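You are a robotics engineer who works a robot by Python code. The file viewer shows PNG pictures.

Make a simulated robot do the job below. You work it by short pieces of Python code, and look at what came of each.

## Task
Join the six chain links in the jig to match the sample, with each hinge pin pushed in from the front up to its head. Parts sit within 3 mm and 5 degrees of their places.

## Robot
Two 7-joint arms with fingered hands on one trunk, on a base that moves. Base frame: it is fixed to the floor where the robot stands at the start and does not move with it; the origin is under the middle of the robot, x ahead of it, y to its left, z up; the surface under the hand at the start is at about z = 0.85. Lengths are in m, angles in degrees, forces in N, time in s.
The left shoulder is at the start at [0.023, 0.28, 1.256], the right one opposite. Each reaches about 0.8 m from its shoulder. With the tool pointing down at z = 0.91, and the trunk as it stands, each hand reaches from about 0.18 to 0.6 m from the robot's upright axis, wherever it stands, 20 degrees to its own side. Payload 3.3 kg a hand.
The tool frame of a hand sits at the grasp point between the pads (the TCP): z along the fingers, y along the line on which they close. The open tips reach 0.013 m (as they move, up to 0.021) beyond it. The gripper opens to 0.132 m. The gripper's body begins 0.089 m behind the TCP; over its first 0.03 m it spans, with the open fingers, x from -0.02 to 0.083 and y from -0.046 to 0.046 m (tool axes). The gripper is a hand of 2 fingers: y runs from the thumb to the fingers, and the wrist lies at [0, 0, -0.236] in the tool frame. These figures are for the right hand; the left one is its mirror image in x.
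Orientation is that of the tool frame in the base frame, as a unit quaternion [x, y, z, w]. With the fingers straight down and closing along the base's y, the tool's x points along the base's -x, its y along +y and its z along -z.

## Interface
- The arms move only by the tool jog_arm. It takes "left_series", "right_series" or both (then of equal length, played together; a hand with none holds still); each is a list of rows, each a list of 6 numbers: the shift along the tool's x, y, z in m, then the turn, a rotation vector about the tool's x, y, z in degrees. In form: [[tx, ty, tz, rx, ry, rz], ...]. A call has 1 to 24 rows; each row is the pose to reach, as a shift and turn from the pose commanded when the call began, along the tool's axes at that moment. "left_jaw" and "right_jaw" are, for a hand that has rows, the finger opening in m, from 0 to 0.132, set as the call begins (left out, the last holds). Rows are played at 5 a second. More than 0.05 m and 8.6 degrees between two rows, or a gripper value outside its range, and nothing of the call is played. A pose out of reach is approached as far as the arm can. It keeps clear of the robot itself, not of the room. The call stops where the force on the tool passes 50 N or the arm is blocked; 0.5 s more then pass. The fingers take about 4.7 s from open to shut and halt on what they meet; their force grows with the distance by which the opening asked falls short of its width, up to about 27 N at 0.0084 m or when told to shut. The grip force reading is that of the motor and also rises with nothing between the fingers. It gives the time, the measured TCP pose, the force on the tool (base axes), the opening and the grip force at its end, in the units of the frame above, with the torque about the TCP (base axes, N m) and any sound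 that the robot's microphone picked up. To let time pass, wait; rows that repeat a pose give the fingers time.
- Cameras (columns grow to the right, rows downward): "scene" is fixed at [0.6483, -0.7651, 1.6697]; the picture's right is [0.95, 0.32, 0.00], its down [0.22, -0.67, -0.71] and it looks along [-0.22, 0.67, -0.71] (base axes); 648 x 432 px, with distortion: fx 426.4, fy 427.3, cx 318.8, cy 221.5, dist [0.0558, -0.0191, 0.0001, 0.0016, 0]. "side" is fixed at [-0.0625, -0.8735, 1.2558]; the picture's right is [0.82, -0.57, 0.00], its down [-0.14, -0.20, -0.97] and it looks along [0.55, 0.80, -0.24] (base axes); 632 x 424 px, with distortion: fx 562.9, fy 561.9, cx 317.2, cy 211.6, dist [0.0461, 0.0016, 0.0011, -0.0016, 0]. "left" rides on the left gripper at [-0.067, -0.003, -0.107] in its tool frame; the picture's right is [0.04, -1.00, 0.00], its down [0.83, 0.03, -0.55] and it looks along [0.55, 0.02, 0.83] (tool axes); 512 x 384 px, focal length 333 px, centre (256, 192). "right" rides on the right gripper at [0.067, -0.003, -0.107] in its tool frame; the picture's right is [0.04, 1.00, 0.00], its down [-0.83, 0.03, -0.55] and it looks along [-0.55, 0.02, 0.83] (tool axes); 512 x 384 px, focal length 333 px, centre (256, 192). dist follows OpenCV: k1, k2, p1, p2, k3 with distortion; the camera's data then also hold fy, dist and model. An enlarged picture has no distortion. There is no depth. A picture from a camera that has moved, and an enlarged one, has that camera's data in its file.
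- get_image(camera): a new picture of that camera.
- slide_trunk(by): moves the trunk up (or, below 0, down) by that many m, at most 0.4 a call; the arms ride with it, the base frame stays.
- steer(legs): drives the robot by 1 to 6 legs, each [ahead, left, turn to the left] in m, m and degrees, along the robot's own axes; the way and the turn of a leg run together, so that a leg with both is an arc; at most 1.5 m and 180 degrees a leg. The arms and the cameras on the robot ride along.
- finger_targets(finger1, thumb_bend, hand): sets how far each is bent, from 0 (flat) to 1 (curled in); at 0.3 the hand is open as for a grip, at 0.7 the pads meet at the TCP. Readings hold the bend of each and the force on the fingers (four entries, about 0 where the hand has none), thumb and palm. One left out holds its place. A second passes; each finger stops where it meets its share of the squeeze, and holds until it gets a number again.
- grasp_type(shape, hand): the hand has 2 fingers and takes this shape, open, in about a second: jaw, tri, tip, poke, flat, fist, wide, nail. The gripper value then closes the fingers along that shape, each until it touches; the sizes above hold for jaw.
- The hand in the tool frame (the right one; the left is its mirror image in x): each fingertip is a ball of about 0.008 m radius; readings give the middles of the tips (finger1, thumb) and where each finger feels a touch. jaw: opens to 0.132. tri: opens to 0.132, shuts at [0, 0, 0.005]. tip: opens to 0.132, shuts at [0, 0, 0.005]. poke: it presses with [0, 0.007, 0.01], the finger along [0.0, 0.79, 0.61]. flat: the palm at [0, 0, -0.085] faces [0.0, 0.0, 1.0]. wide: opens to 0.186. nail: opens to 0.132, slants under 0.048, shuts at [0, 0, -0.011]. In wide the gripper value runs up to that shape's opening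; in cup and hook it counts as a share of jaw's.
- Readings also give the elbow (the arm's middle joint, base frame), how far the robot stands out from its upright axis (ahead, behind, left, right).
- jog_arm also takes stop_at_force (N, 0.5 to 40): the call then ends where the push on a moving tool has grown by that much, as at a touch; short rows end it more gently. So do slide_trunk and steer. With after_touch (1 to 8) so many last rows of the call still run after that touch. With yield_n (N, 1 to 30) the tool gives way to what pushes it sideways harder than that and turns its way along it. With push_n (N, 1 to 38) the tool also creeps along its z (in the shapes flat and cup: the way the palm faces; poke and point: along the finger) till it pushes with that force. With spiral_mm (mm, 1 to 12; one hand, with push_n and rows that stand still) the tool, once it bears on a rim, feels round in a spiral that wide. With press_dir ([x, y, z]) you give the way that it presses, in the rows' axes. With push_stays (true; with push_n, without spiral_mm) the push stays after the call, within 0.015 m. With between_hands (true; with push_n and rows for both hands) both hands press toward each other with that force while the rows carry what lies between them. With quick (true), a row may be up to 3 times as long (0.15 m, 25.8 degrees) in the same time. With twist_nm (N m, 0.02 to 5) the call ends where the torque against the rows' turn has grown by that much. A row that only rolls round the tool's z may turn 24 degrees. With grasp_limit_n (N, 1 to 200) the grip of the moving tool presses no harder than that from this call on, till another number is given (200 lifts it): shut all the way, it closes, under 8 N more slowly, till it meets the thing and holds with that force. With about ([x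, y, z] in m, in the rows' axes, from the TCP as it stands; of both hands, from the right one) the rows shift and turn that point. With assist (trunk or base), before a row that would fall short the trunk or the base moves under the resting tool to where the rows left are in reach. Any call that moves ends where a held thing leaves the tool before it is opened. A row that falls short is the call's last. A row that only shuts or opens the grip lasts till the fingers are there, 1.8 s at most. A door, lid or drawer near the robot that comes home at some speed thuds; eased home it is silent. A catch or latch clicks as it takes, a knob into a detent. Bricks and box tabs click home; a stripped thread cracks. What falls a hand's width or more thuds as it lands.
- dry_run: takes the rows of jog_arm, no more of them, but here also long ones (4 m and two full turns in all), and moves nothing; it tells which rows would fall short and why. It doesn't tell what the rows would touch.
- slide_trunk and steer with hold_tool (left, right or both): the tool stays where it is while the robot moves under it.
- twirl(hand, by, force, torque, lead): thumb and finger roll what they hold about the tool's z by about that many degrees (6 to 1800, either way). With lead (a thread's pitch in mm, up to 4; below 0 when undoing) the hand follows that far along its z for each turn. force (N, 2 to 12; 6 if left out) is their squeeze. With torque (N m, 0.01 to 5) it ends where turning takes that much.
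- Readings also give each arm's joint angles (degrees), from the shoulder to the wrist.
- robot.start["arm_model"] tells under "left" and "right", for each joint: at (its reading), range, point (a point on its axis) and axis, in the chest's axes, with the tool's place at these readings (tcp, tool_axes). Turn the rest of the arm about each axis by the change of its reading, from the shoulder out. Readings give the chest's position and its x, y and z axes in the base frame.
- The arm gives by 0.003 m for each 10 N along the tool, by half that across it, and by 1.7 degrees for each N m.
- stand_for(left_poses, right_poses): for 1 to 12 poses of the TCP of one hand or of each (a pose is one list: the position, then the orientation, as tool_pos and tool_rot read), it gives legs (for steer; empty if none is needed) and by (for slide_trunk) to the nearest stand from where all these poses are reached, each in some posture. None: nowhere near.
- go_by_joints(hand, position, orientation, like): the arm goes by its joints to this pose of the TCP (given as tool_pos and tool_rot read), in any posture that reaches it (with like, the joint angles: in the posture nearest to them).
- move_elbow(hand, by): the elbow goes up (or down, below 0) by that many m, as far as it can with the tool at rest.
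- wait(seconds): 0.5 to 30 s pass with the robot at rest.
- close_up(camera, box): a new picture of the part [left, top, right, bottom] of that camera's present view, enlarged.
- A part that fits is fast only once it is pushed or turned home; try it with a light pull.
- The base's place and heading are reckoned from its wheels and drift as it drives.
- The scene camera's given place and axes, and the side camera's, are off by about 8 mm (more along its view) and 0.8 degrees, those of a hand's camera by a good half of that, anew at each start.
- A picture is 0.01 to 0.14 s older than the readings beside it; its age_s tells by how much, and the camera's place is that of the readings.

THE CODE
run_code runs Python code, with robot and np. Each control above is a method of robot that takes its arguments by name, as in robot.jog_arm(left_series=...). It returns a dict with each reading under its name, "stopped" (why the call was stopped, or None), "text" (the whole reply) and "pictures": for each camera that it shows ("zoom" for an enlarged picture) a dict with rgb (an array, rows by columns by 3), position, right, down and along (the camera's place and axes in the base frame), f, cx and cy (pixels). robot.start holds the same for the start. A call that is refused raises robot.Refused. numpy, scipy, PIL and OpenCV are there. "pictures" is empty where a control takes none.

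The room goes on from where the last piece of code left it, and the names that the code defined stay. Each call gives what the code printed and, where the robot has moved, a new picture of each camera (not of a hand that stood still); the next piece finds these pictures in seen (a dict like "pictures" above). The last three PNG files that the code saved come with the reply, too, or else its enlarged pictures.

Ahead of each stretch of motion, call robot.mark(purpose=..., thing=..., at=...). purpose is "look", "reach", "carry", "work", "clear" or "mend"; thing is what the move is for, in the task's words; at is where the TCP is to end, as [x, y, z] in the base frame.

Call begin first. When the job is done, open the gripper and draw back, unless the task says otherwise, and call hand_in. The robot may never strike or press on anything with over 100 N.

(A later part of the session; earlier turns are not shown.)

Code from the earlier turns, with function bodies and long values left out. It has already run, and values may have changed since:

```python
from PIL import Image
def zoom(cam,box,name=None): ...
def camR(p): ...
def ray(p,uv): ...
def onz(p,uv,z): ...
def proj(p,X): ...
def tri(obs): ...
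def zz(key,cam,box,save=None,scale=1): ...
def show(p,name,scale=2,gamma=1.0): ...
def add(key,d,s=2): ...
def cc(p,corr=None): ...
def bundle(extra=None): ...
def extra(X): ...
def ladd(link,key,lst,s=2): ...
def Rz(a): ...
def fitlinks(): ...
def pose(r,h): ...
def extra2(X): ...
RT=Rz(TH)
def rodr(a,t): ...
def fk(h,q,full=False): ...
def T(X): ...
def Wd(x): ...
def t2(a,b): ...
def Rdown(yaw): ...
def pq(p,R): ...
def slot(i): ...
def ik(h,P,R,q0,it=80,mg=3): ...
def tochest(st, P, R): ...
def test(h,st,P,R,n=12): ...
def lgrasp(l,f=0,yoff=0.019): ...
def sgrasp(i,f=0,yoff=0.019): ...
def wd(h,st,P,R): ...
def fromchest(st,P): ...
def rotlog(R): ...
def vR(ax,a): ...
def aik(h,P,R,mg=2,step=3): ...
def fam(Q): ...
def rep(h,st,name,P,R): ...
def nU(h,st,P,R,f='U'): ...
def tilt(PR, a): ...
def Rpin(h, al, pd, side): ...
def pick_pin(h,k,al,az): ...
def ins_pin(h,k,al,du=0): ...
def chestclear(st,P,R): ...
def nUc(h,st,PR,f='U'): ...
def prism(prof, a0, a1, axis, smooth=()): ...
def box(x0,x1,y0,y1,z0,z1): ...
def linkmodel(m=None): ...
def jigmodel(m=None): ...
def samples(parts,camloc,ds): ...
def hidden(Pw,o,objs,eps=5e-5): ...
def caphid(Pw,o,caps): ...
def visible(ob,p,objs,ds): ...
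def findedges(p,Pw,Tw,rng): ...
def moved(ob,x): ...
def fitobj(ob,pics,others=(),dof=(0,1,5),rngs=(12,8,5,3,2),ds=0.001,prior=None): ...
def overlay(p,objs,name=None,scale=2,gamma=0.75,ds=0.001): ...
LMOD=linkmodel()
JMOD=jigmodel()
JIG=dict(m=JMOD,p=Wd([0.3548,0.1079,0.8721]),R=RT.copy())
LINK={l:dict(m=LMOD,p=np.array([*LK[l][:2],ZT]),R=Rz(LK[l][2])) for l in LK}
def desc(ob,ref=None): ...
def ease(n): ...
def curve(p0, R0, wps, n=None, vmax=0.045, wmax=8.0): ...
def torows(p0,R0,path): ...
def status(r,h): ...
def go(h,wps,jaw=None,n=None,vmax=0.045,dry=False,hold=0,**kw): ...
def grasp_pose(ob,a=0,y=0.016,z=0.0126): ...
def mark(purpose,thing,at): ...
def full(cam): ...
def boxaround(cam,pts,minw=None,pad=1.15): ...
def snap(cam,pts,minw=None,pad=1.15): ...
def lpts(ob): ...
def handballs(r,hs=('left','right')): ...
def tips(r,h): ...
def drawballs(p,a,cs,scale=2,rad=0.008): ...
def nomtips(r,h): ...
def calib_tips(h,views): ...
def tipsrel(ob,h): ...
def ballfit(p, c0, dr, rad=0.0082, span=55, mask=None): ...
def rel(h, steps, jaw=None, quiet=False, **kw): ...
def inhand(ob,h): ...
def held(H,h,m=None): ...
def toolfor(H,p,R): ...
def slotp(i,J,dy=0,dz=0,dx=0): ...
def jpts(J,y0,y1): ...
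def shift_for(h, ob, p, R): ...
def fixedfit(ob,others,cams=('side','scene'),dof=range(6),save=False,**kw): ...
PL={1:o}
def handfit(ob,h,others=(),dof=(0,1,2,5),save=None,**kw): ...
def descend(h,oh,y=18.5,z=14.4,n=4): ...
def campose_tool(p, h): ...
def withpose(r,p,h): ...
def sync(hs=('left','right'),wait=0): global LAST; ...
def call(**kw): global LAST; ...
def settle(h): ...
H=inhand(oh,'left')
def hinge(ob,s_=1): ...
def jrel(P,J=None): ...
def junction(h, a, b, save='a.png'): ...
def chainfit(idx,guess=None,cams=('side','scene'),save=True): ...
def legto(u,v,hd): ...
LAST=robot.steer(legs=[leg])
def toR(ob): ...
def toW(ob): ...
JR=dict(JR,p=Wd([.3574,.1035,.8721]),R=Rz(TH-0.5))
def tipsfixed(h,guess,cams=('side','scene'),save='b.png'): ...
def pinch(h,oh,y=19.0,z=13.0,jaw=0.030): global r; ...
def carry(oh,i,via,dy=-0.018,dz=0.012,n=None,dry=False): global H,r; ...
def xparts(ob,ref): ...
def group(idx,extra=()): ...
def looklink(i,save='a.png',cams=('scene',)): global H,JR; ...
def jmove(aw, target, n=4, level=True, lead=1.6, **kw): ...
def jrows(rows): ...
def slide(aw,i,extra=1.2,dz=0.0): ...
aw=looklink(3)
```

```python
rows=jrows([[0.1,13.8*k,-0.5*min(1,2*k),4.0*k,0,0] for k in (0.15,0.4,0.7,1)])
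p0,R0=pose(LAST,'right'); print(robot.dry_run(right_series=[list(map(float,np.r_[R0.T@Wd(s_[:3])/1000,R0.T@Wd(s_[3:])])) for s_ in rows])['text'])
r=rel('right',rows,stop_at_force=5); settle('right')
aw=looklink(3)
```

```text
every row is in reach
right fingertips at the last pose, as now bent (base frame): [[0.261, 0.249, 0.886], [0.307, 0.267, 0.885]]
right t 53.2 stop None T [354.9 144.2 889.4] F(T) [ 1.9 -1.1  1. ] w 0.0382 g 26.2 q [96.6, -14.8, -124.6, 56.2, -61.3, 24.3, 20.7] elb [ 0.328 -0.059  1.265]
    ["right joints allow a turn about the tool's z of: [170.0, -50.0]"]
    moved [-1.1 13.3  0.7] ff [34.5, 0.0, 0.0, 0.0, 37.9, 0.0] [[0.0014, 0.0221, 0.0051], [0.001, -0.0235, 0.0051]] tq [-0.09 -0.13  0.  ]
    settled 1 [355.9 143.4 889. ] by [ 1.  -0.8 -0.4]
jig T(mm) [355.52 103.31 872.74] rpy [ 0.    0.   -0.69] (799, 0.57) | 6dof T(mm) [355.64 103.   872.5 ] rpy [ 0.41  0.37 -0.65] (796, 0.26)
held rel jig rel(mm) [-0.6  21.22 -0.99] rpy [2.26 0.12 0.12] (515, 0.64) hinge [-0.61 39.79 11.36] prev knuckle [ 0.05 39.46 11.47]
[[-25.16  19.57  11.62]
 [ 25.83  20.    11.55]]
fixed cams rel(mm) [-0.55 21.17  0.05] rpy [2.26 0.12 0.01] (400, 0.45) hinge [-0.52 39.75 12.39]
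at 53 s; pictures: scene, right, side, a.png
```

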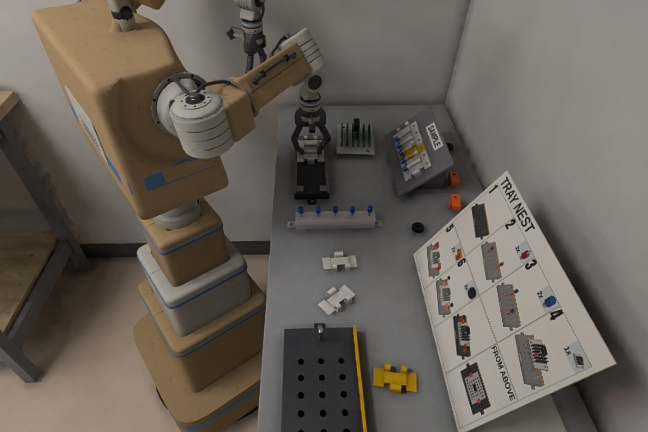

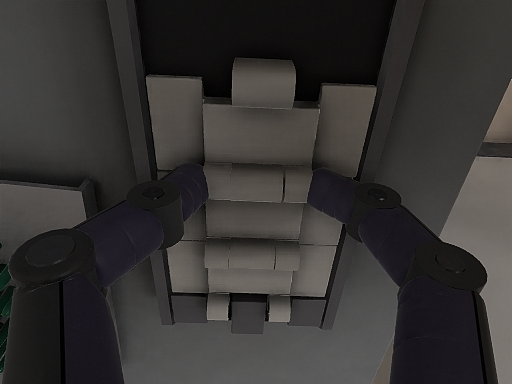

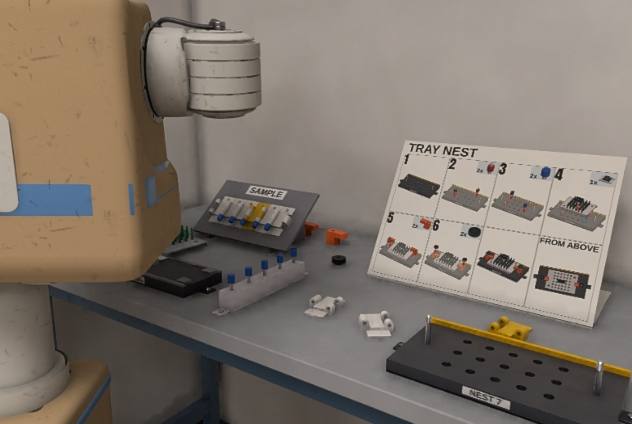

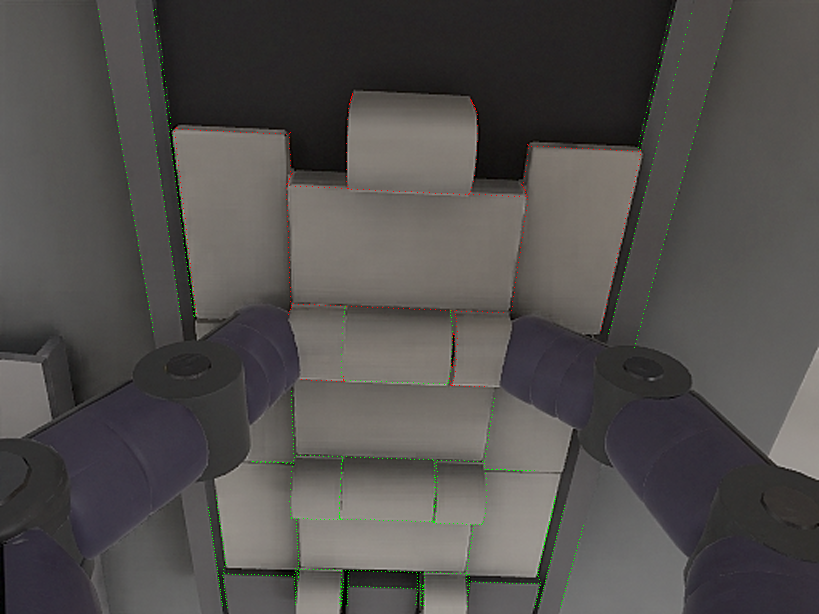

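```python
def release_and_reach(i,l,via,n=None):
    global r
    p0,R0=pose(LAST,'right')
    LINK[l]=fixedfit(LINK[l],[],dof=(0,1,5),rngs=(6,4,3,2),cams=('scene',)); print(l,desc(LINK[l]))
    Pg,Rg=grasp_pose(toR(LINK[l]),0,y=.019,z=.013)
    w=[(p0+Wd([0,-0.003,0.035]),R0)]+[(Wd(v),None) for v in via]+[(Pg+[0,0,0.06],Rg),(Pg+[0,0,0.02],Rg)]
    go('right',w+[(Pg,Rg)],dry=True)
    mark('clear','chain link',p0+[0,0,0.035])
    r=rel('right',[[0,0,0],[0,0,0.5],[0,0,1.2],[0,0,2]],jaw=0.054)
    assert LAST['right_grip_width']>0.045
    mark('reach','yellow chain link' if l=='Y' else 'chain link',Pg)
    r=go('right',w,n=n); settle('right')
    PL[i]=dict(m=LMOD,p=PL[i-1]['p']-RT@[0,.0378,0],R=RT)
    oh=handfit(toR(LINK[l]),'right',save='a.png'); print(desc(oh)); print(tipsrel(oh,'right'))
    return oh
oh=release_and_reach(3,'Y',[[0.40,0.02,0.96],[0.49,-0.25,0.96],[0.51,-0.48,0.95]])
```

```text
Y T(mm) [ 507.73 -568.45  850.4 ] rpy [ 0.    0.   -9.58] (724, 0.78)
26 right hand would fall short: row 9, 10, 11, 12, 13 (row 9: joint 3, 5 at its end (1 is at the shoulder); short by 0.067 m and 1.0 degrees; another posture of the arm reaches the last pose; with assist the robot looks for a place from which the rows are in reach)
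right fingertips at the last pose, as now bent (base frame): [[0.643, -0.35, 0.864], [0.693, -0.341, 0.865]]
right t 55.3 stop None T [356.3 143.5 890.9] F(T) [ 0.2 -0.2  1.4] w 0.0542 g 0.1 q [96.7, -14.7, -124.5, 56.5, -61.4, 24.3, 20.7] elb [ 0.33  -0.056  1.268]
    ["right joints allow a turn about the tool's z of: [170.0, -60.0]"]
    moved [0.4 0.  1.9] ff [0.7, 0.0, 0.0, 0.1, 0.2, 0.1] [[0.0003, 0.0351, 0.0154], None] tq [ 0.01  0.01 -0.02]
right t 60.4 stop None T [ 502.2 -353.7  941.4] F(T) [ 0.  -0.2 -0.5] w 0.0545 g 0.1 q [140.8, 83.3, -147.0, 108.2, -81.5, 2.7, -25.6] elb [ 0.366 -0.498  1.278]
    ["right joints allow a turn about the tool's z of: [190.0, -140.0]"]
    err mm [ -1.5 202.4  52.4] deg [0.04 0.16 3.22]
    settled 1 [ 501.2 -352.9  940.2] by [-1.   0.9 -1.2]
Traceback (most recent call last):
  File "code53", line 15, in release_and_reach
    oh=handfit(toR(LINK[l]),'right',save='a.png'); print(desc(oh)); print(tipsrel(oh,'right'))
  File "code34", line 11, in handfit
    pl=cc(snap(h,lpts(ob),pad=1.25)); kw.setdefault('rngs',(25,16,10,6,4,3,2)); o=fitobj(ob,[pl],others,dof=dof,**kw)
                                                                                  ~~~~~~^^^^^^^^^^^^^^^^^^^^^^^^^^^^^
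  File "code22", line 104, in fitobj
    s_=least_squares(f,x[dof],loss='cauchy',f_scale=max(0.6,rng/4),x_scale=np.array([1e-3]*3+[.02]*3)[dof])
  File "code22", line 103, in f
    return np.concatenate(r)
           ~~~~~~~~~~~~~~^^^
ValueError: need at least one array to concatenate
at 60 s; pictures: scene, right, side, 247_zoom.png, 255_zoom.png
```

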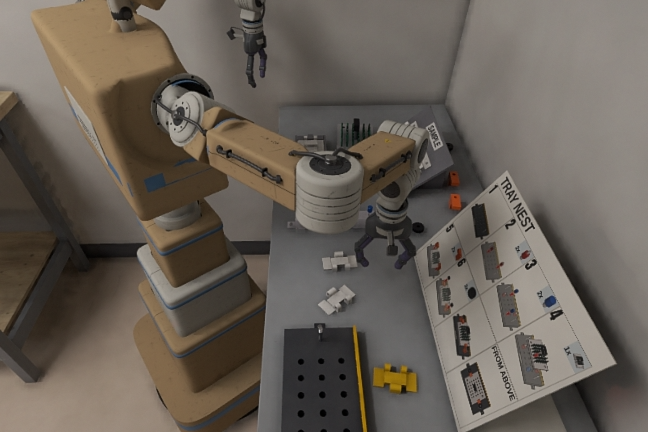

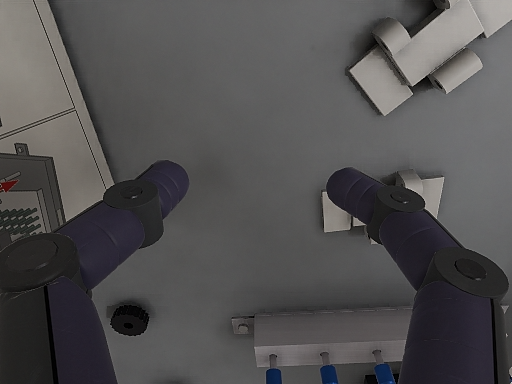

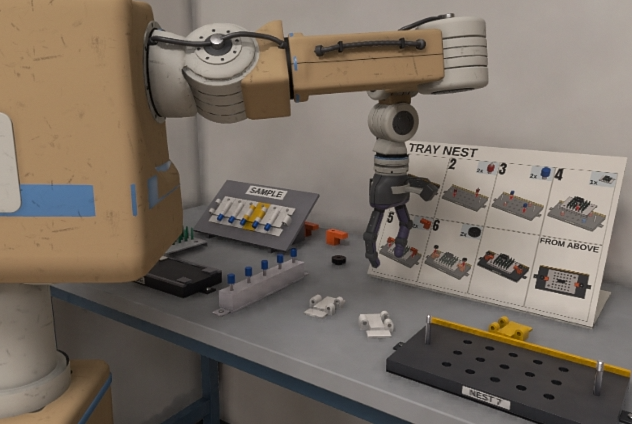

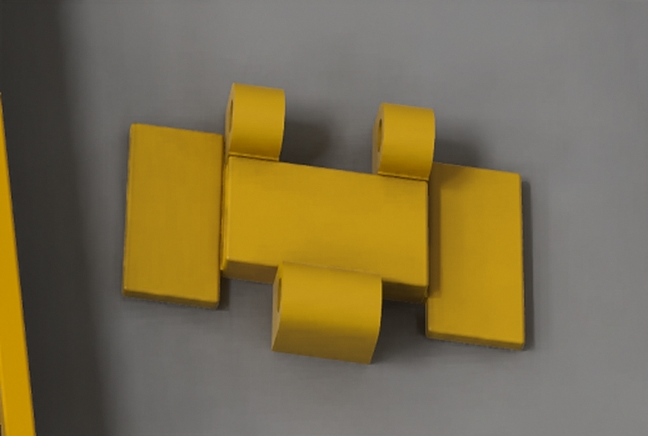

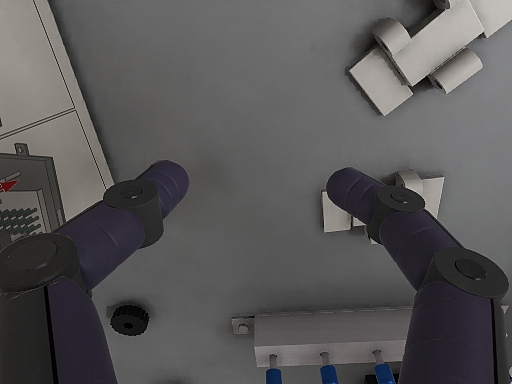

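```python
def br(h,st,P,R):
    Q,E=aik(h,*tochest(st,P,R),mg=1,step=2); Q=Q[(Q[:,0]>50)&(Q[:,2]<-60)]
    return (len(Q),int(Q[:,1].max()) if len(Q) else None)
for dz in (0,0.04,0.07,0.10):
    st=(-0.0216,-0.0771,35,dz); print('dz',dz)
    for l in 'YCB':
        Pg,Rg=grasp_pose(toR(LINK[l]),0,y=.019,z=.013); print('  ',l,[br('right',st,Pg+[0,0,z],Rg) for z in(0,.02,.04,.06,.1)])
    print('   mid',[br('right',st,Wd([.51,-.42,.868+z]),Rdown(190)) for z in(0,.02,.04,.06,.1)])
    print('   slots',[br('right',st,*sgrasp(i,180)) for i in(3,4,5,6)])
```

```text
dz 0
   Y [(12, 103), (10, 101), (8, 100), (6, 101), (1, 103)]
   C [(12, 106), (10, 104), (8, 103), (6, 104), (2, 107)]
   B [(10, 79), (10, 80), (7, 81), (5, 81), (0, None)]
   mid [(1, 88), (0, None), (2, 91), (1, 91), (0, None)]
   slots [(24, -17), (26, -4), (27, 4), (27, 12)]
dz 0.04
   Y [(3, 93), (7, 98), (12, 103), (10, 101), (6, 101)]
   C [(7, 100), (13, 107), (12, 106), (10, 104), (6, 104)]
   B [(10, 77), (10, 78), (10, 79), (10, 80), (5, 81)]
   mid [(4, 85), (3, 87), (1, 88), (0, None), (1, 91)]
   slots [(17, -19), (25, -5), (26, 3), (26, 11)]
dz 0.07
   Y [(2, 88), (2, 91), (5, 95), (11, 102), (9, 100)]
   C [(1, 92), (4, 97), (10, 104), (13, 107), (9, 103)]
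   B [(11, 74), (10, 76), (11, 78), (10, 79), (8, 81)]
   mid [(6, 82), (5, 84), (4, 86), (2, 88), (1, 90)]
   slots [(0, None), (24, -7), (25, 2), (25, 10)]
dz 0.1
   Y [(5, 83), (3, 86), (0, None), (3, 93), (12, 103)]
   C [(2, 86), (0, None), (2, 94), (7, 100), (12, 106)]
   B [(10, 71), (11, 73), (10, 75), (10, 77), (10, 79)]
   mid [(8, 78), (7, 81), (6, 83), (4, 85), (1, 88)]
   slots [(0, None), (20, -10), (24, 1), (25, 9)]
at 60 s; pictures: none, as the robot has not moved
```

```python
def dryok(h,wps,quiet=False,N=24):
    p0,R0=pose(LAST,h); path=curve(p0,R0,wps); idx=np.unique(np.round(np.linspace(0,len(path)-1,min(N,len(path)))).astype(int))
    t=robot.dry_run(**{h+'_series':torows(p0,R0,[path[i] for i in idx])})['text'].split('\n')[0]
    if not quiet: print(len(path),t)
    return t.startswith('every row')
Pg,Rg=grasp_pose(toR(LINK['Y']),0,y=.019,z=.013)
P4,R4=grasp_pose(dict(p=slotp(4,JR,0.003),R=JR['R']),0,y=.019,z=.012)
for z in (0.92,0.905,0.89):
    w=[(Wd([.51,-.39,z]),None),(Wd([.51,-.50,z]),Rg),(Pg+[0,0,.02],Rg),(Pg,Rg)]
    print(z); dryok('right',w)
    dryok('right',w+[(Pg+[0,0,.02],Rg),(Wd([.51,-.36,z]),None),(Wd([.49,-.22,.965]),None),(Wd([.42,-.05,.965]),None),(P4+Wd([0,-.02,.04]),R4),(P4,R4)])
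```

```text
0.92
8 right hand would fall short: row 3, 4, 5, 6, 7, 8 (row 3: joint 3, 5 at its end (1 is at the shoulder); short by 0.033 m and 1.0 degrees; another posture of the arm reaches the last pose; with assist the robot looks for a place from which the rows are in reach)
31 right hand would fall short: row 3, 4, 5, 6, 7, 8, 9, 10 (row 3: joint 3, 5 at its end (1 is at the shoulder); short by 0.031 m and 1.0 degrees; another posture of the arm reaches the last pose; with assist the robot looks for a place from which the rows are in reach)
0.905
8 every row is in reach
31 every row is in reach
0.89
8 every row is in reach
31 every row is in reach
at 60 s; pictures: scene, side
```

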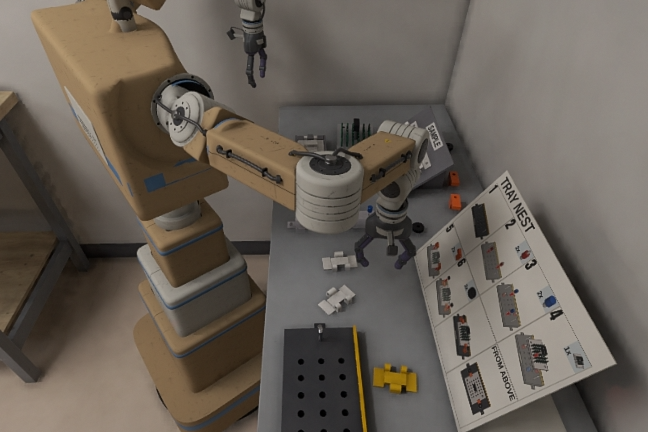

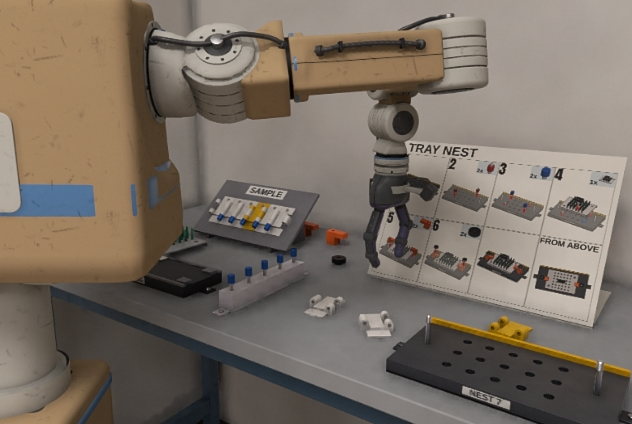

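```python
w=[(Wd([.51,-.385,.897]),None),(Wd([.51,-.50,.897]),Rg),(Pg+[0,0,.022],Rg)]
assert dryok('right',w)
r=go('right',w,n=12); settle('right')
oh=handfit(toR(LINK['Y']),'right',save='a.png'); print(desc(oh)); print(tipsrel(oh,'right'))
```

```text
7 every row is in reach
right t 63.3 stop None T [ 503.4 -557.4  895.6] F(T) [0.2 0.2 0.4] w 0.0545 g 0.1 q [86.3, 100.4, -101.4, 73.4, -75.1, 5.4, -71.1] elb [ 0.303 -0.549  1.253]
    ["right joints allow a turn about the tool's z of: [240.0, -100.0]"]
    err mm [-0.3 -1.2  4.6] deg [ 0.26  0.01 -0.03]
    settled 1 [ 501.5 -556.8  895.1] by [-1.9  0.6 -0.5]
T(mm) [ 502.29 -573.18  848.84] rpy [  0.     0.   -10.17] (619, 0.46)
[[-39.38  16.17  41.59]
 [ 32.02  15.92  41.4 ]]
at 63 s; pictures: scene, right, side, a.png
```

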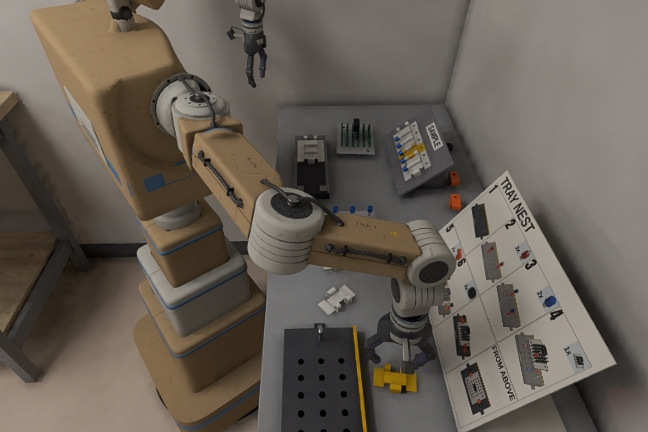

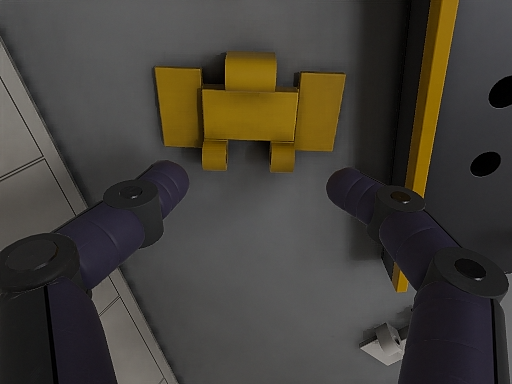

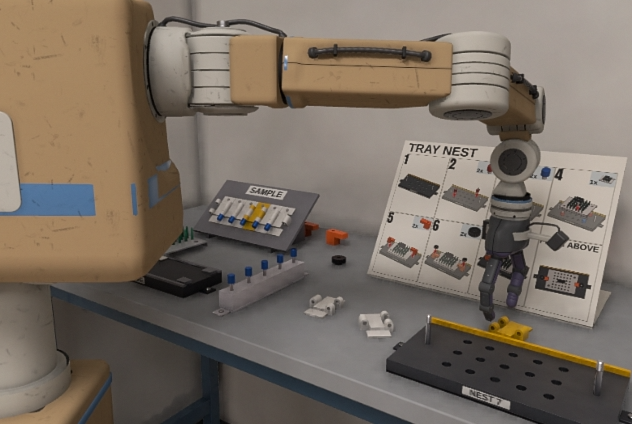

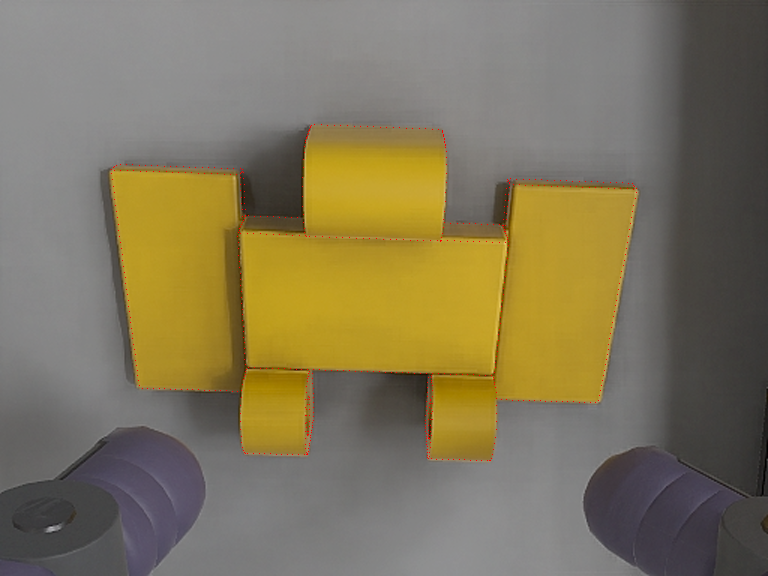

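```python
oh=pinch('right',oh,z=13.6)
chainfit([1,2,3],cams=('scene',),save=False)
```

```text
right t 64.4 stop None T [ 504.6 -555.   868.5] F(T) [ 0.  -0.2  4.5] w 0.0545 g 0.1 q [83.6, 97.7, -107.6, 71.9, -66.8, 8.5, -68.9] elb [ 0.314 -0.541  1.251]
    ["right joints allow a turn about the tool's z of: [240.0, -100.0]"]
    moved [  3.1   1.7 -26.6] ff [3.3, 0.0, 0.1, 0.0, 1.4, 0.1] [[0.0018, 0.0352, 0.0141], [0.0033, -0.0384, 0.0135]] tq [-0.01  0.06  0.01]
    settled 1 [ 502.1 -554.5  867.7] by [-2.5  0.6 -0.8]
[[-36.71  18.33  13.38]
 [ 32.99  18.12  13.01]]
right t 65.9 stop None T [ 507.7 -555.   867.8] F(T) [-0.4 -0.5  0.5] w 0.0394 g 26.8 q [83.5, 97.4, -107.5, 71.7, -66.6, 8.5, -68.8] elb [ 0.319 -0.542  1.249]
    ["right joints allow a turn about the tool's z of: [240.0, -100.0]"]
    moved [ 5.6 -0.5  0.1] ff [35.3, 0.0, 0.1, 0.0, 30.1, 0.0] [[0.0009, 0.0209, 0.0056], [0.0013, -0.0219, 0.005]] tq [-0.08 -0.01  0.02]
    settled 1 [ 507.  -554.8  867.3] by [-0.7  0.2 -0.5]
T(mm) [ 502.74 -573.34  850.49] rpy [  1.47  -0.14 -10.22] (561, 0.57)
[[-24.58  19.37  11.59]
 [ 26.42  19.25  11.49]]
1 rel(mm) [ 0.01 95.44  0.24] rpy [ 0.29 -0.29 -0.29] (450, 0.46) nominal y 95.65
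2 rel(mm) [ 0.28 53.26  3.17] rpy [-0.96 -0.6  -0.32] (390, 0.37) nominal y 57.55
3 rel(mm) [ 0.26 17.75  2.36] rpy [-0.35  0.08 -0.19] (579, 0.29) nominal y 19.45
at 66 s; pictures: scene, right, side, a.png
```

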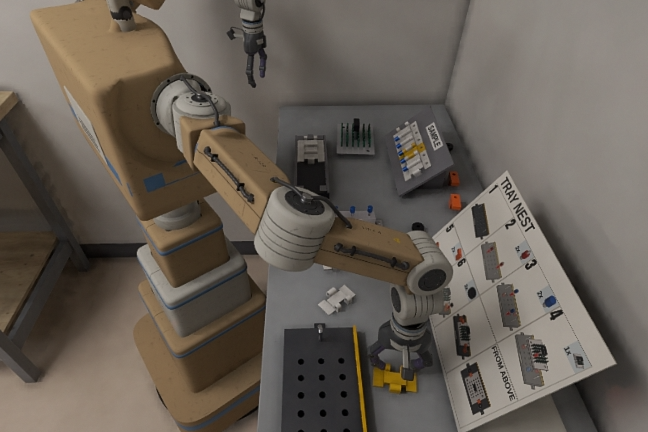

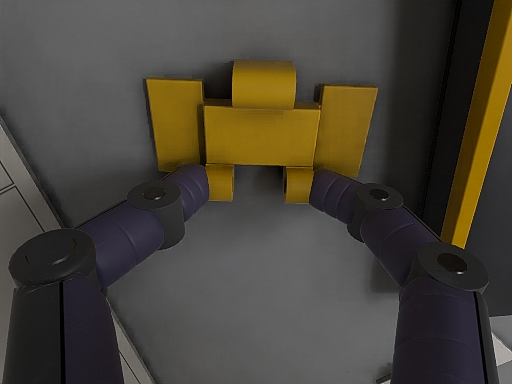

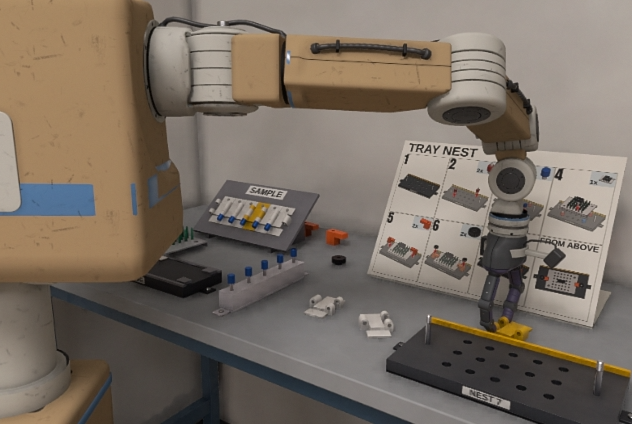

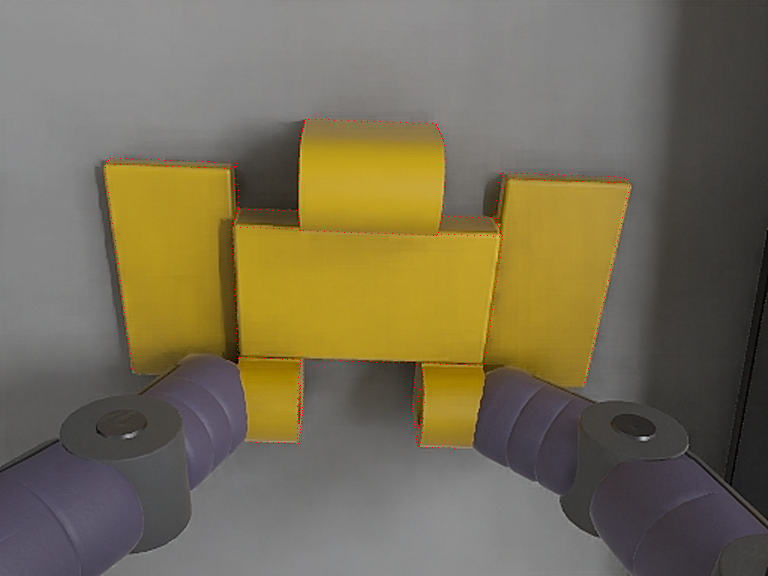

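```python
def chainflat(idx,cams=('scene',),save=False):
    pts=np.concatenate([lpts(PL[i]) for i in idx]); ps=[cc(snap(c,pts,minw=70)) for c in cams]
    for it in range(2):
        for i in idx: PL[i]=fitobj(PL[i],ps,[JIG]+[PL[j] for j in PL if j!=i],dof=(0,1,5),rngs=(6,4,3) if it==0 else (3,2))
    for i in idx: print(i,desc(PL[i],JIG))
    if save: Image.fromarray(np.hstack([overlay(p,[],None,scale=1)[:420] for p in ps])).save('f.png')
for i in(1,2,3): PL[i]=dict(m=LMOD,p=JIG['p']+RT@[0,.09625-.03775*(i-1),-.00015],R=RT)
chainflat([1,2,3])
def carry(oh,i,via,dy=-0.016,dz=0.010,n=None):
    global H,r
    H=inhand(oh,'right'); p0,R0=pose(LAST,'right')
    Pt,Rt=toolfor(H,slotp(i,JR,dy,dz),JR['R'])
    w=[(p0+[0,0,0.022],R0)]+[(Wd(v),None) for v in via]+[(Pt+[0,0,0.03],Rt),(Pt,Rt)]
    assert dryok('right',w+[toolfor(H,slotp(i,JR,0.005),JR['R'])])
    mark('carry','yellow chain link' if i==4 else 'chain link',toolfor(H,slotp(i,JR),JR['R'])[0])
    r=go('right',w,n=n); settle('right')
carry(oh,4,[[.508,-.50,.895],[.51,-.35,.897],[.49,-.22,.965],[.42,-.05,.965]],n=24)
aw=looklink(4)
```

```text
1 rel(mm) [ 0.02 96.02 -0.15] rpy [ 0.    0.   -0.07] (422, 0.49)
2 rel(mm) [ 0.22 58.44 -0.15] rpy [ 0.    0.   -0.37] (395, 0.48)
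3 rel(mm) [ 0.29 21.12 -0.15] rpy [ 0.    0.   -0.24] (513, 0.49)
24 every row is in reach
right t 71.7 stop None T [358.8  89.  898.3] F(T) [ 0.3 -0.2 -0.5] w 0.0394 g 27.1 q [96.9, -2.2, -115.1, 75.7, -68.0, 12.7, 24.7] elb [ 0.377 -0.099  1.276]
    ["right joints allow a turn about the tool's z of: [150.0, -210.0]"]
    err mm [ 2.5  1.  -0.8] deg [-0.04  0.13 -0.24]
    settled 1 [355.9  87.8 897.9] by [-2.9 -1.2 -0.4]
jig T(mm) [354.65 101.19 873.38] rpy [ 0.    0.   -0.81] (868, 0.47) | 6dof T(mm) [354.58 101.24 873.37] rpy [-0.02 -0.36 -0.84] (871, 0.49)
held rel jig rel(mm) [  0.65 -32.55   7.36] rpy [ 1.63  0.05 -0.15] (583, 0.51) hinge [  0.71 -13.84  19.5 ] prev knuckle [ 0.21  2.07 11.45]
[[-24.59  19.43  12.  ]
 [ 26.4   19.3   11.56]]
fixed cams rel(mm) [  0.54 -32.59   8.56] rpy [ 1.63  0.06 -0.33] (569, 0.55) hinge [  0.66 -13.87  20.7 ]
at 72 s; pictures: scene, right, side, a.png
```

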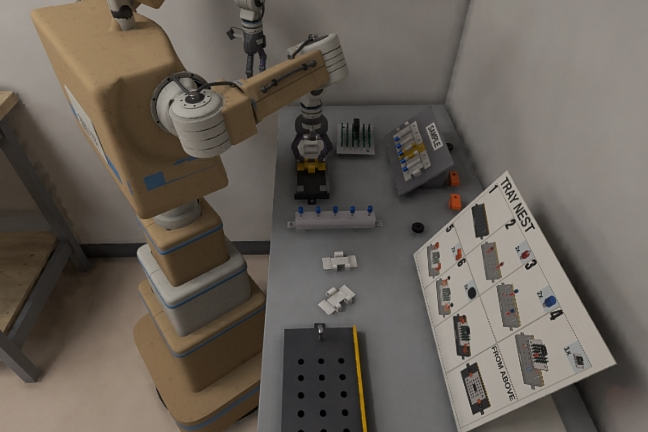

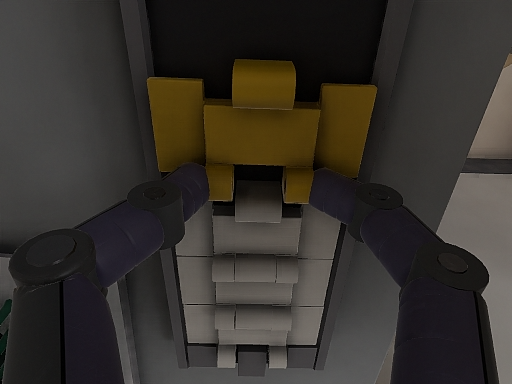

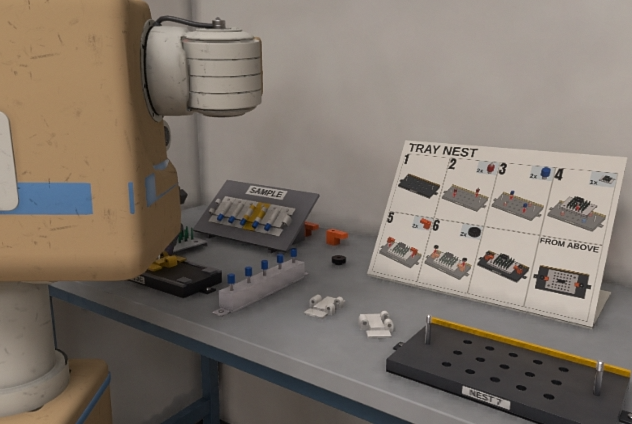

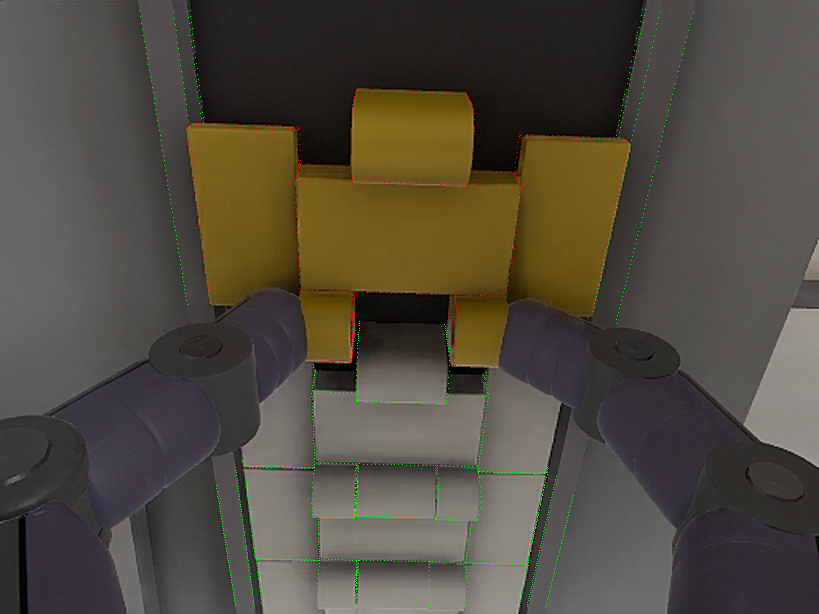

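```python
r=jmove(aw,[0.2,-14,11.5],n=4)
aw=looklink(4,save=None)
hp=jrel(hinge(aw)); assert abs(hp[0])<0.9 and hp[2]<12.6
def slide(aw,i,extra=0.8,dz=0.0):
    d=jrel(hinge(PL[i-1],-1))-jrel(hinge(aw)); L=d[1]+extra
    r=rel('right',jrows([[d[0],y,dz] for y in (0.5,2,5,9,13,L)]),stop_at_force=4); settle('right')
slide(aw,4)
aw=looklink(4)
```

```text
move [-0.52 -0.01 -8.01] [-1.63 -0.03  0.16]
right t 72.8 stop None T [357.5  88.4 890.7] F(T) [-2.4  0.8 -0.1] w 0.0394 g 27.1 q [96.0, -4.4, -116.6, 72.5, -68.4, 13.8, 23.3] elb [ 0.367 -0.091  1.274]
    ["right joints allow a turn about the tool's z of: [160.0, -210.0]"]
    moved [ 1.6  0.6 -7.2] ff [37.9, 0.0, 0.1, 0.0, 30.0, 0.0] [[0.0002, 0.0234, 0.0048], [-0.0013, -0.0218, 0.004]] tq [ 0.01  0.02 -0.06]
    settled 1 [357.5  87.8 888.3] by [ 0.  -0.6 -2.4]
jig T(mm) [356.37 102.42 871.77] rpy [ 0.    0.   -0.82] (947, 0.47) | 6dof T(mm) [356.32 102.41 871.77] rpy [-0.04 -0.37 -0.85] (940, 0.45)
held rel jig rel(mm) [  0.57 -34.27   0.13] rpy [-0.46 -0.48  0.35] (562, 0.51) hinge [  0.36 -15.13  11.58] prev knuckle [ 0.21  2.07 11.45]
[[-24.29  19.43  12.04]
 [ 26.6   19.27  11.36]]
fixed cams rel(mm) [  0.48 -34.26   1.19] rpy [-0.45 -0.48 -0.02] (582, 0.53) hinge [  0.39 -15.12  12.64]
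right t 74.4 stop None T [358.5 105.5 889.3] F(T) [-0.9 -0.6 -0.5] w 0.0394 g 27.1 q [95.5, -8.5, -117.9, 65.0, -68.4, 17.0, 20.7] elb [ 0.354 -0.076  1.27 ]
    ["right joints allow a turn about the tool's z of: [160.0, -210.0]"]
    moved [ 1.  17.6  1. ] ff [37.4, 0.1, 0.0, 0.1, 29.9, 0.0] [[0.0, 0.0233, 0.0053], [0.0001, -0.0223, 0.0033]] tq [-0.01  0.05 -0.07]
    settled 1 [357.2 104.3 890.1] by [-1.3 -1.2  0.8]
jig T(mm) [355.81 101.78 873.65] rpy [ 0.   0.  -0.7] (761, 0.47) | 6dof T(mm) [355.74 101.87 873.61] rpy [-0.12 -0.5  -0.76] (747, 0.28)
held rel jig rel(mm) [  0.67 -17.22  -0.36] rpy [-0.14 -0.82  0.23] (523, 0.5) hinge [ 0.43  1.85 11.2 ] prev knuckle [ 0.21  2.07 11.45]
[[-24.3   19.42  12.63]
 [ 26.59  19.31  11.58]]
fixed cams rel(mm) [  0.59 -17.22   1.06] rpy [-0.13 -0.82 -0.39] (548, 0.57) hinge [ 0.56  1.86 12.61]
at 74 s; pictures: scene, right, side, a.png
```

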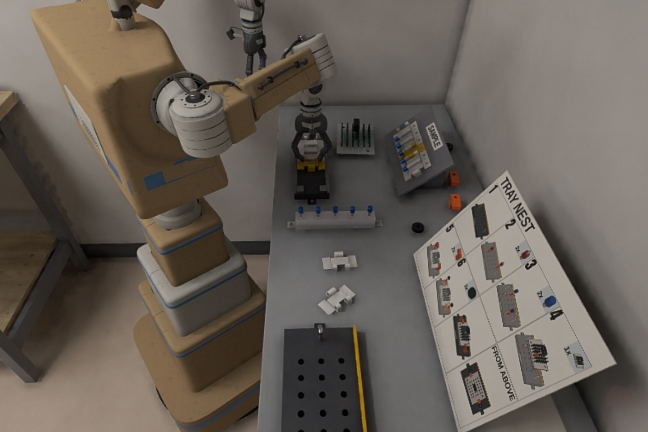

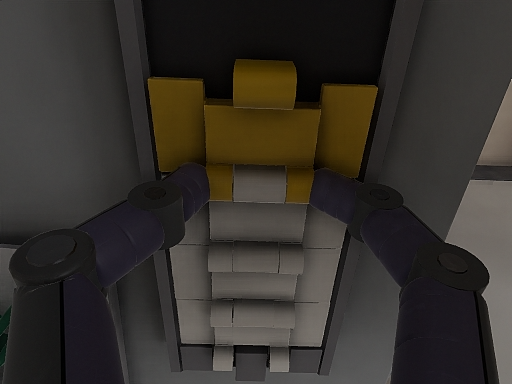

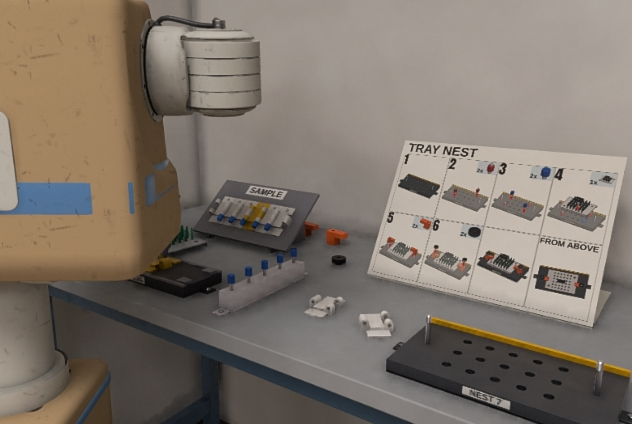

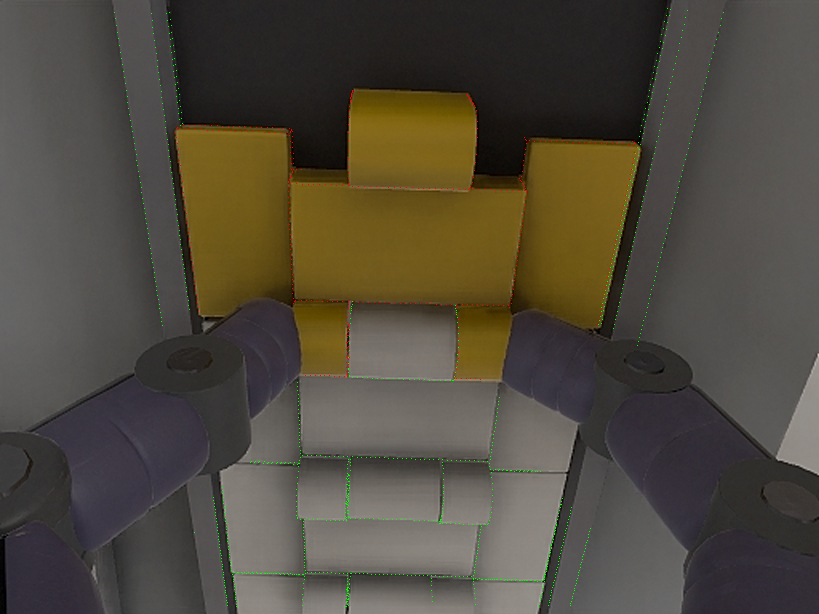

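```python
def release_and_reach(i,l,via,n=None,top=0.055,test=False):
    global r
    p0,R0=pose(LAST,'right')
    LINK[l]=fixedfit(LINK[l],[],dof=(0,1,5),rngs=(6,4,3,2),cams=('scene',)); print(l,desc(LINK[l]))
    Pg,Rg=grasp_pose(toR(LINK[l]),0,y=.019,z=.013)
    w=[(p0+Wd([0,-0.003,0.035]),R0)]+[(Wd(v),None) for v in via]+([(Pg+[0,0,top],Rg)] if top else [])+[(Pg+[0,0,0.02],Rg)]
    ok=dryok('right',w+[(Pg,Rg)])
    if test: return ok
    assert ok
    mark('clear','chain link',p0+[0,0,0.035])
    r=rel('right',[[0,0,0],[0,0,0.5],[0,0,1.5],[0,0,2.5]],jaw=0.054)
    assert LAST['right_grip_width']>0.045
    mark('reach','chain link',Pg)
    PL[i]=dict(m=LMOD,p=PL[i-1]['p']-RT@[0,.0378,0],R=RT)
    r=go('right',w,n=n); settle('right')
    oh=handfit(toR(LINK[l]),'right',save='a.png'); print(desc(oh)); print(tipsrel(oh,'right'))
    return oh
oh=release_and_reach(4,'B',[[0.39,0.0,0.955],[0.42,-0.19,0.955]],top=0.045)
```

```text
B T(mm) [ 419.12 -271.54  850.4 ] rpy [   0.      0.   -175.74] (638, 0.55)
33 every row is in reach
right t 76.3 stop None T [357.6 105.1 890.8] F(T) [ 0.2 -0.2  0.3] w 0.0549 g 0.0 q [95.7, -8.8, -117.9, 64.8, -68.6, 17.2, 20.6] elb [ 0.351 -0.073  1.267]
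    ["right joints allow a turn about the tool's z of: [160.0, -210.0]"]
    moved [0.4 0.8 0.7] ff [0.1, 0.0, 0.1, 0.0, 0.0, 0.1] None tq [ 0.01 -0.01 -0.02]
right t 84.2 stop None T [ 418.5 -296.4  889. ] F(T) [ 0.5 -0.3  0.5] w 0.0543 g 0.2 q [106.8, 80.3, -125.4, 129.1, -72.9, -10.1, 167.7] elb [ 0.382 -0.484  1.258]
    ["right joints allow a turn about the tool's z of: [0.0, -340.0]"]
    err mm [ 1.8  0.9 -0.9] deg [-0.07  0.09  0.08]
    settled 1 [ 418.1 -296.5  888.9] by [-0.4 -0.  -0.1]
T(mm) [ 418.57 -275.36  848.74] rpy [   0.     0.  -176.4] (637, 0.5)
[[-34.81  21.02  35.24]
 [ 38.39  21.04  35.55]]
at 84 s; pictures: scene, right, side, a.png
```

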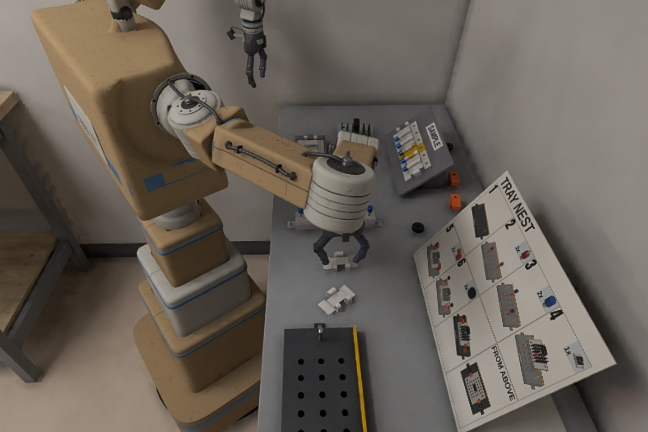

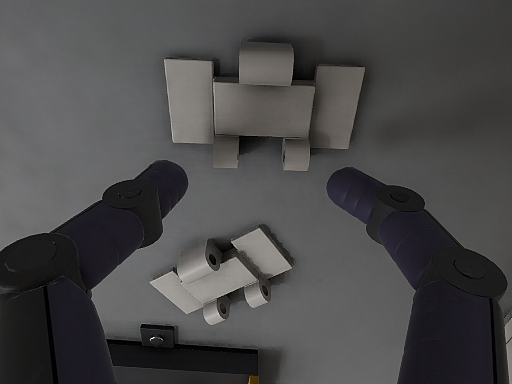

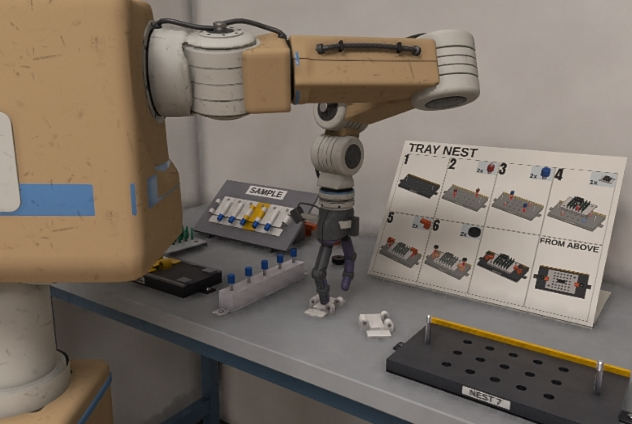

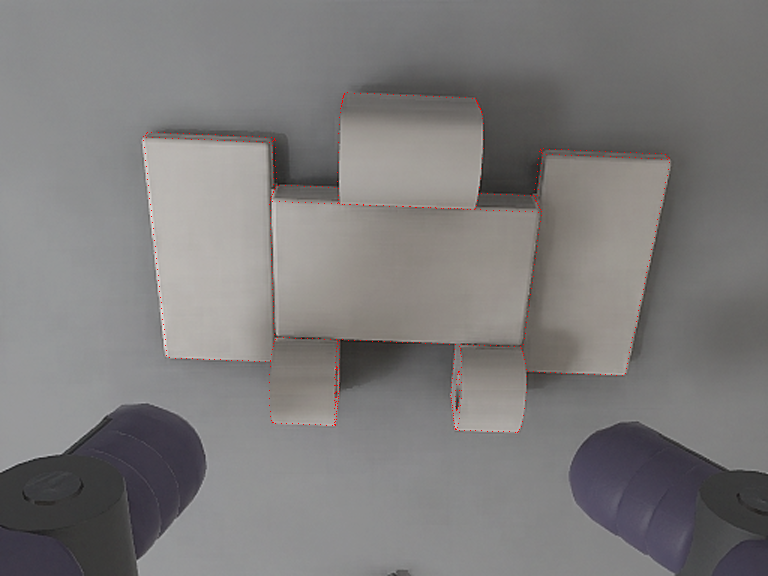

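```python
oh=pinch('right',oh,z=14.0)
assert LAST['right_gripper_force']>15
carry(oh,5,[[.42,-.245,.96],[.39,-.06,.96]],dy=-0.015)
aw=looklink(5)
```

```text
right t 85.4 stop None T [ 419.3 -294.4  868.2] F(T) [ 0.1 -0.6  1.4] w 0.0543 g 0.1 q [102.2, 78.5, -126.7, 126.3, -67.6, -13.1, 165.8] elb [ 0.388 -0.478  1.256]
    ["right joints allow a turn about the tool's z of: [0.0, -340.0]"]
    moved [  1.2   2.  -20.7] ff [1.2, 0.1, 0.0, 0.0, 0.0, 0.1] [[0.0033, 0.0354, 0.0151], None] tq [ 0.   -0.04  0.01]
    settled 1 [ 420.  -294.5  867.8] by [ 0.7 -0.1 -0.4]
[[-36.15  19.45  13.84]
 [ 37.05  19.58  13.89]]
right t 87.3 stop None T [ 419.2 -293.7  869. ] F(T) [-0.3  0.1  0.1] w 0.0389 g 26.2 q [102.2, 78.3, -126.6, 126.2, -67.7, -12.8, 165.9] elb [ 0.388 -0.477  1.255]
    ["right joints allow a turn about the tool's z of: [0.0, -340.0]"]
    moved [-0.8  0.8  1.2] ff [36.1, 0.0, 0.0, 0.0, 29.9, 0.0] [[0.0001, 0.0213, 0.0054], [-0.0004, -0.0226, 0.0046]] tq [ 0.   -0.02 -0.04]
    settled 1 [ 420.  -293.6  868.3] by [ 0.8  0.2 -0.7]
T(mm) [ 418.89 -274.75  851.07] rpy [   2.97    0.14 -176.64] (544, 0.59)
[[-25.65  19.3   11.39]
 [ 25.65  19.59  11.54]]
33 every row is in reach
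right t 95.2 stop None T [354.8  49.3 900. ] F(T) [ 0.6 -0.7 -0.2] w 0.0388 g 26.4 q [103.0, 1.5, -122.0, 89.5, -61.1, 13.9, 33.0] elb [ 0.386 -0.118  1.302]
    ["right joints allow a turn about the tool's z of: [150.0, -220.0]"]
    err mm [-0.4 -0.5  0.1] deg [ 0.02  0.13 -0.28]
    settled 1 [353.4  49.1 899.8] by [-1.3 -0.2 -0.2]
jig T(mm) [355.57 101.45 872.47] rpy [ 0.    0.   -0.74] (927, 0.45) | 6dof T(mm) [355.5  101.12 872.65] rpy [ 0.21 -0.41 -0.74] (918, 0.45)
held rel jig rel(mm) [ -1.44 -71.61  10.85] rpy [ 0.49  0.24 -0.4 ] (585, 0.49) hinge [ -1.26 -52.66  22.61] prev knuckle [  0.29 -35.73  11.45]
[[-25.59  19.26  11.5 ]
 [ 25.71  19.68  11.56]]
fixed cams rel(mm) [ -1.62 -71.6   10.33] rpy [ 0.49  0.24 -0.32] (598, 0.51) hinge [ -1.47 -52.65  22.09]
at 95 s; pictures: scene, right, side, a.png
```

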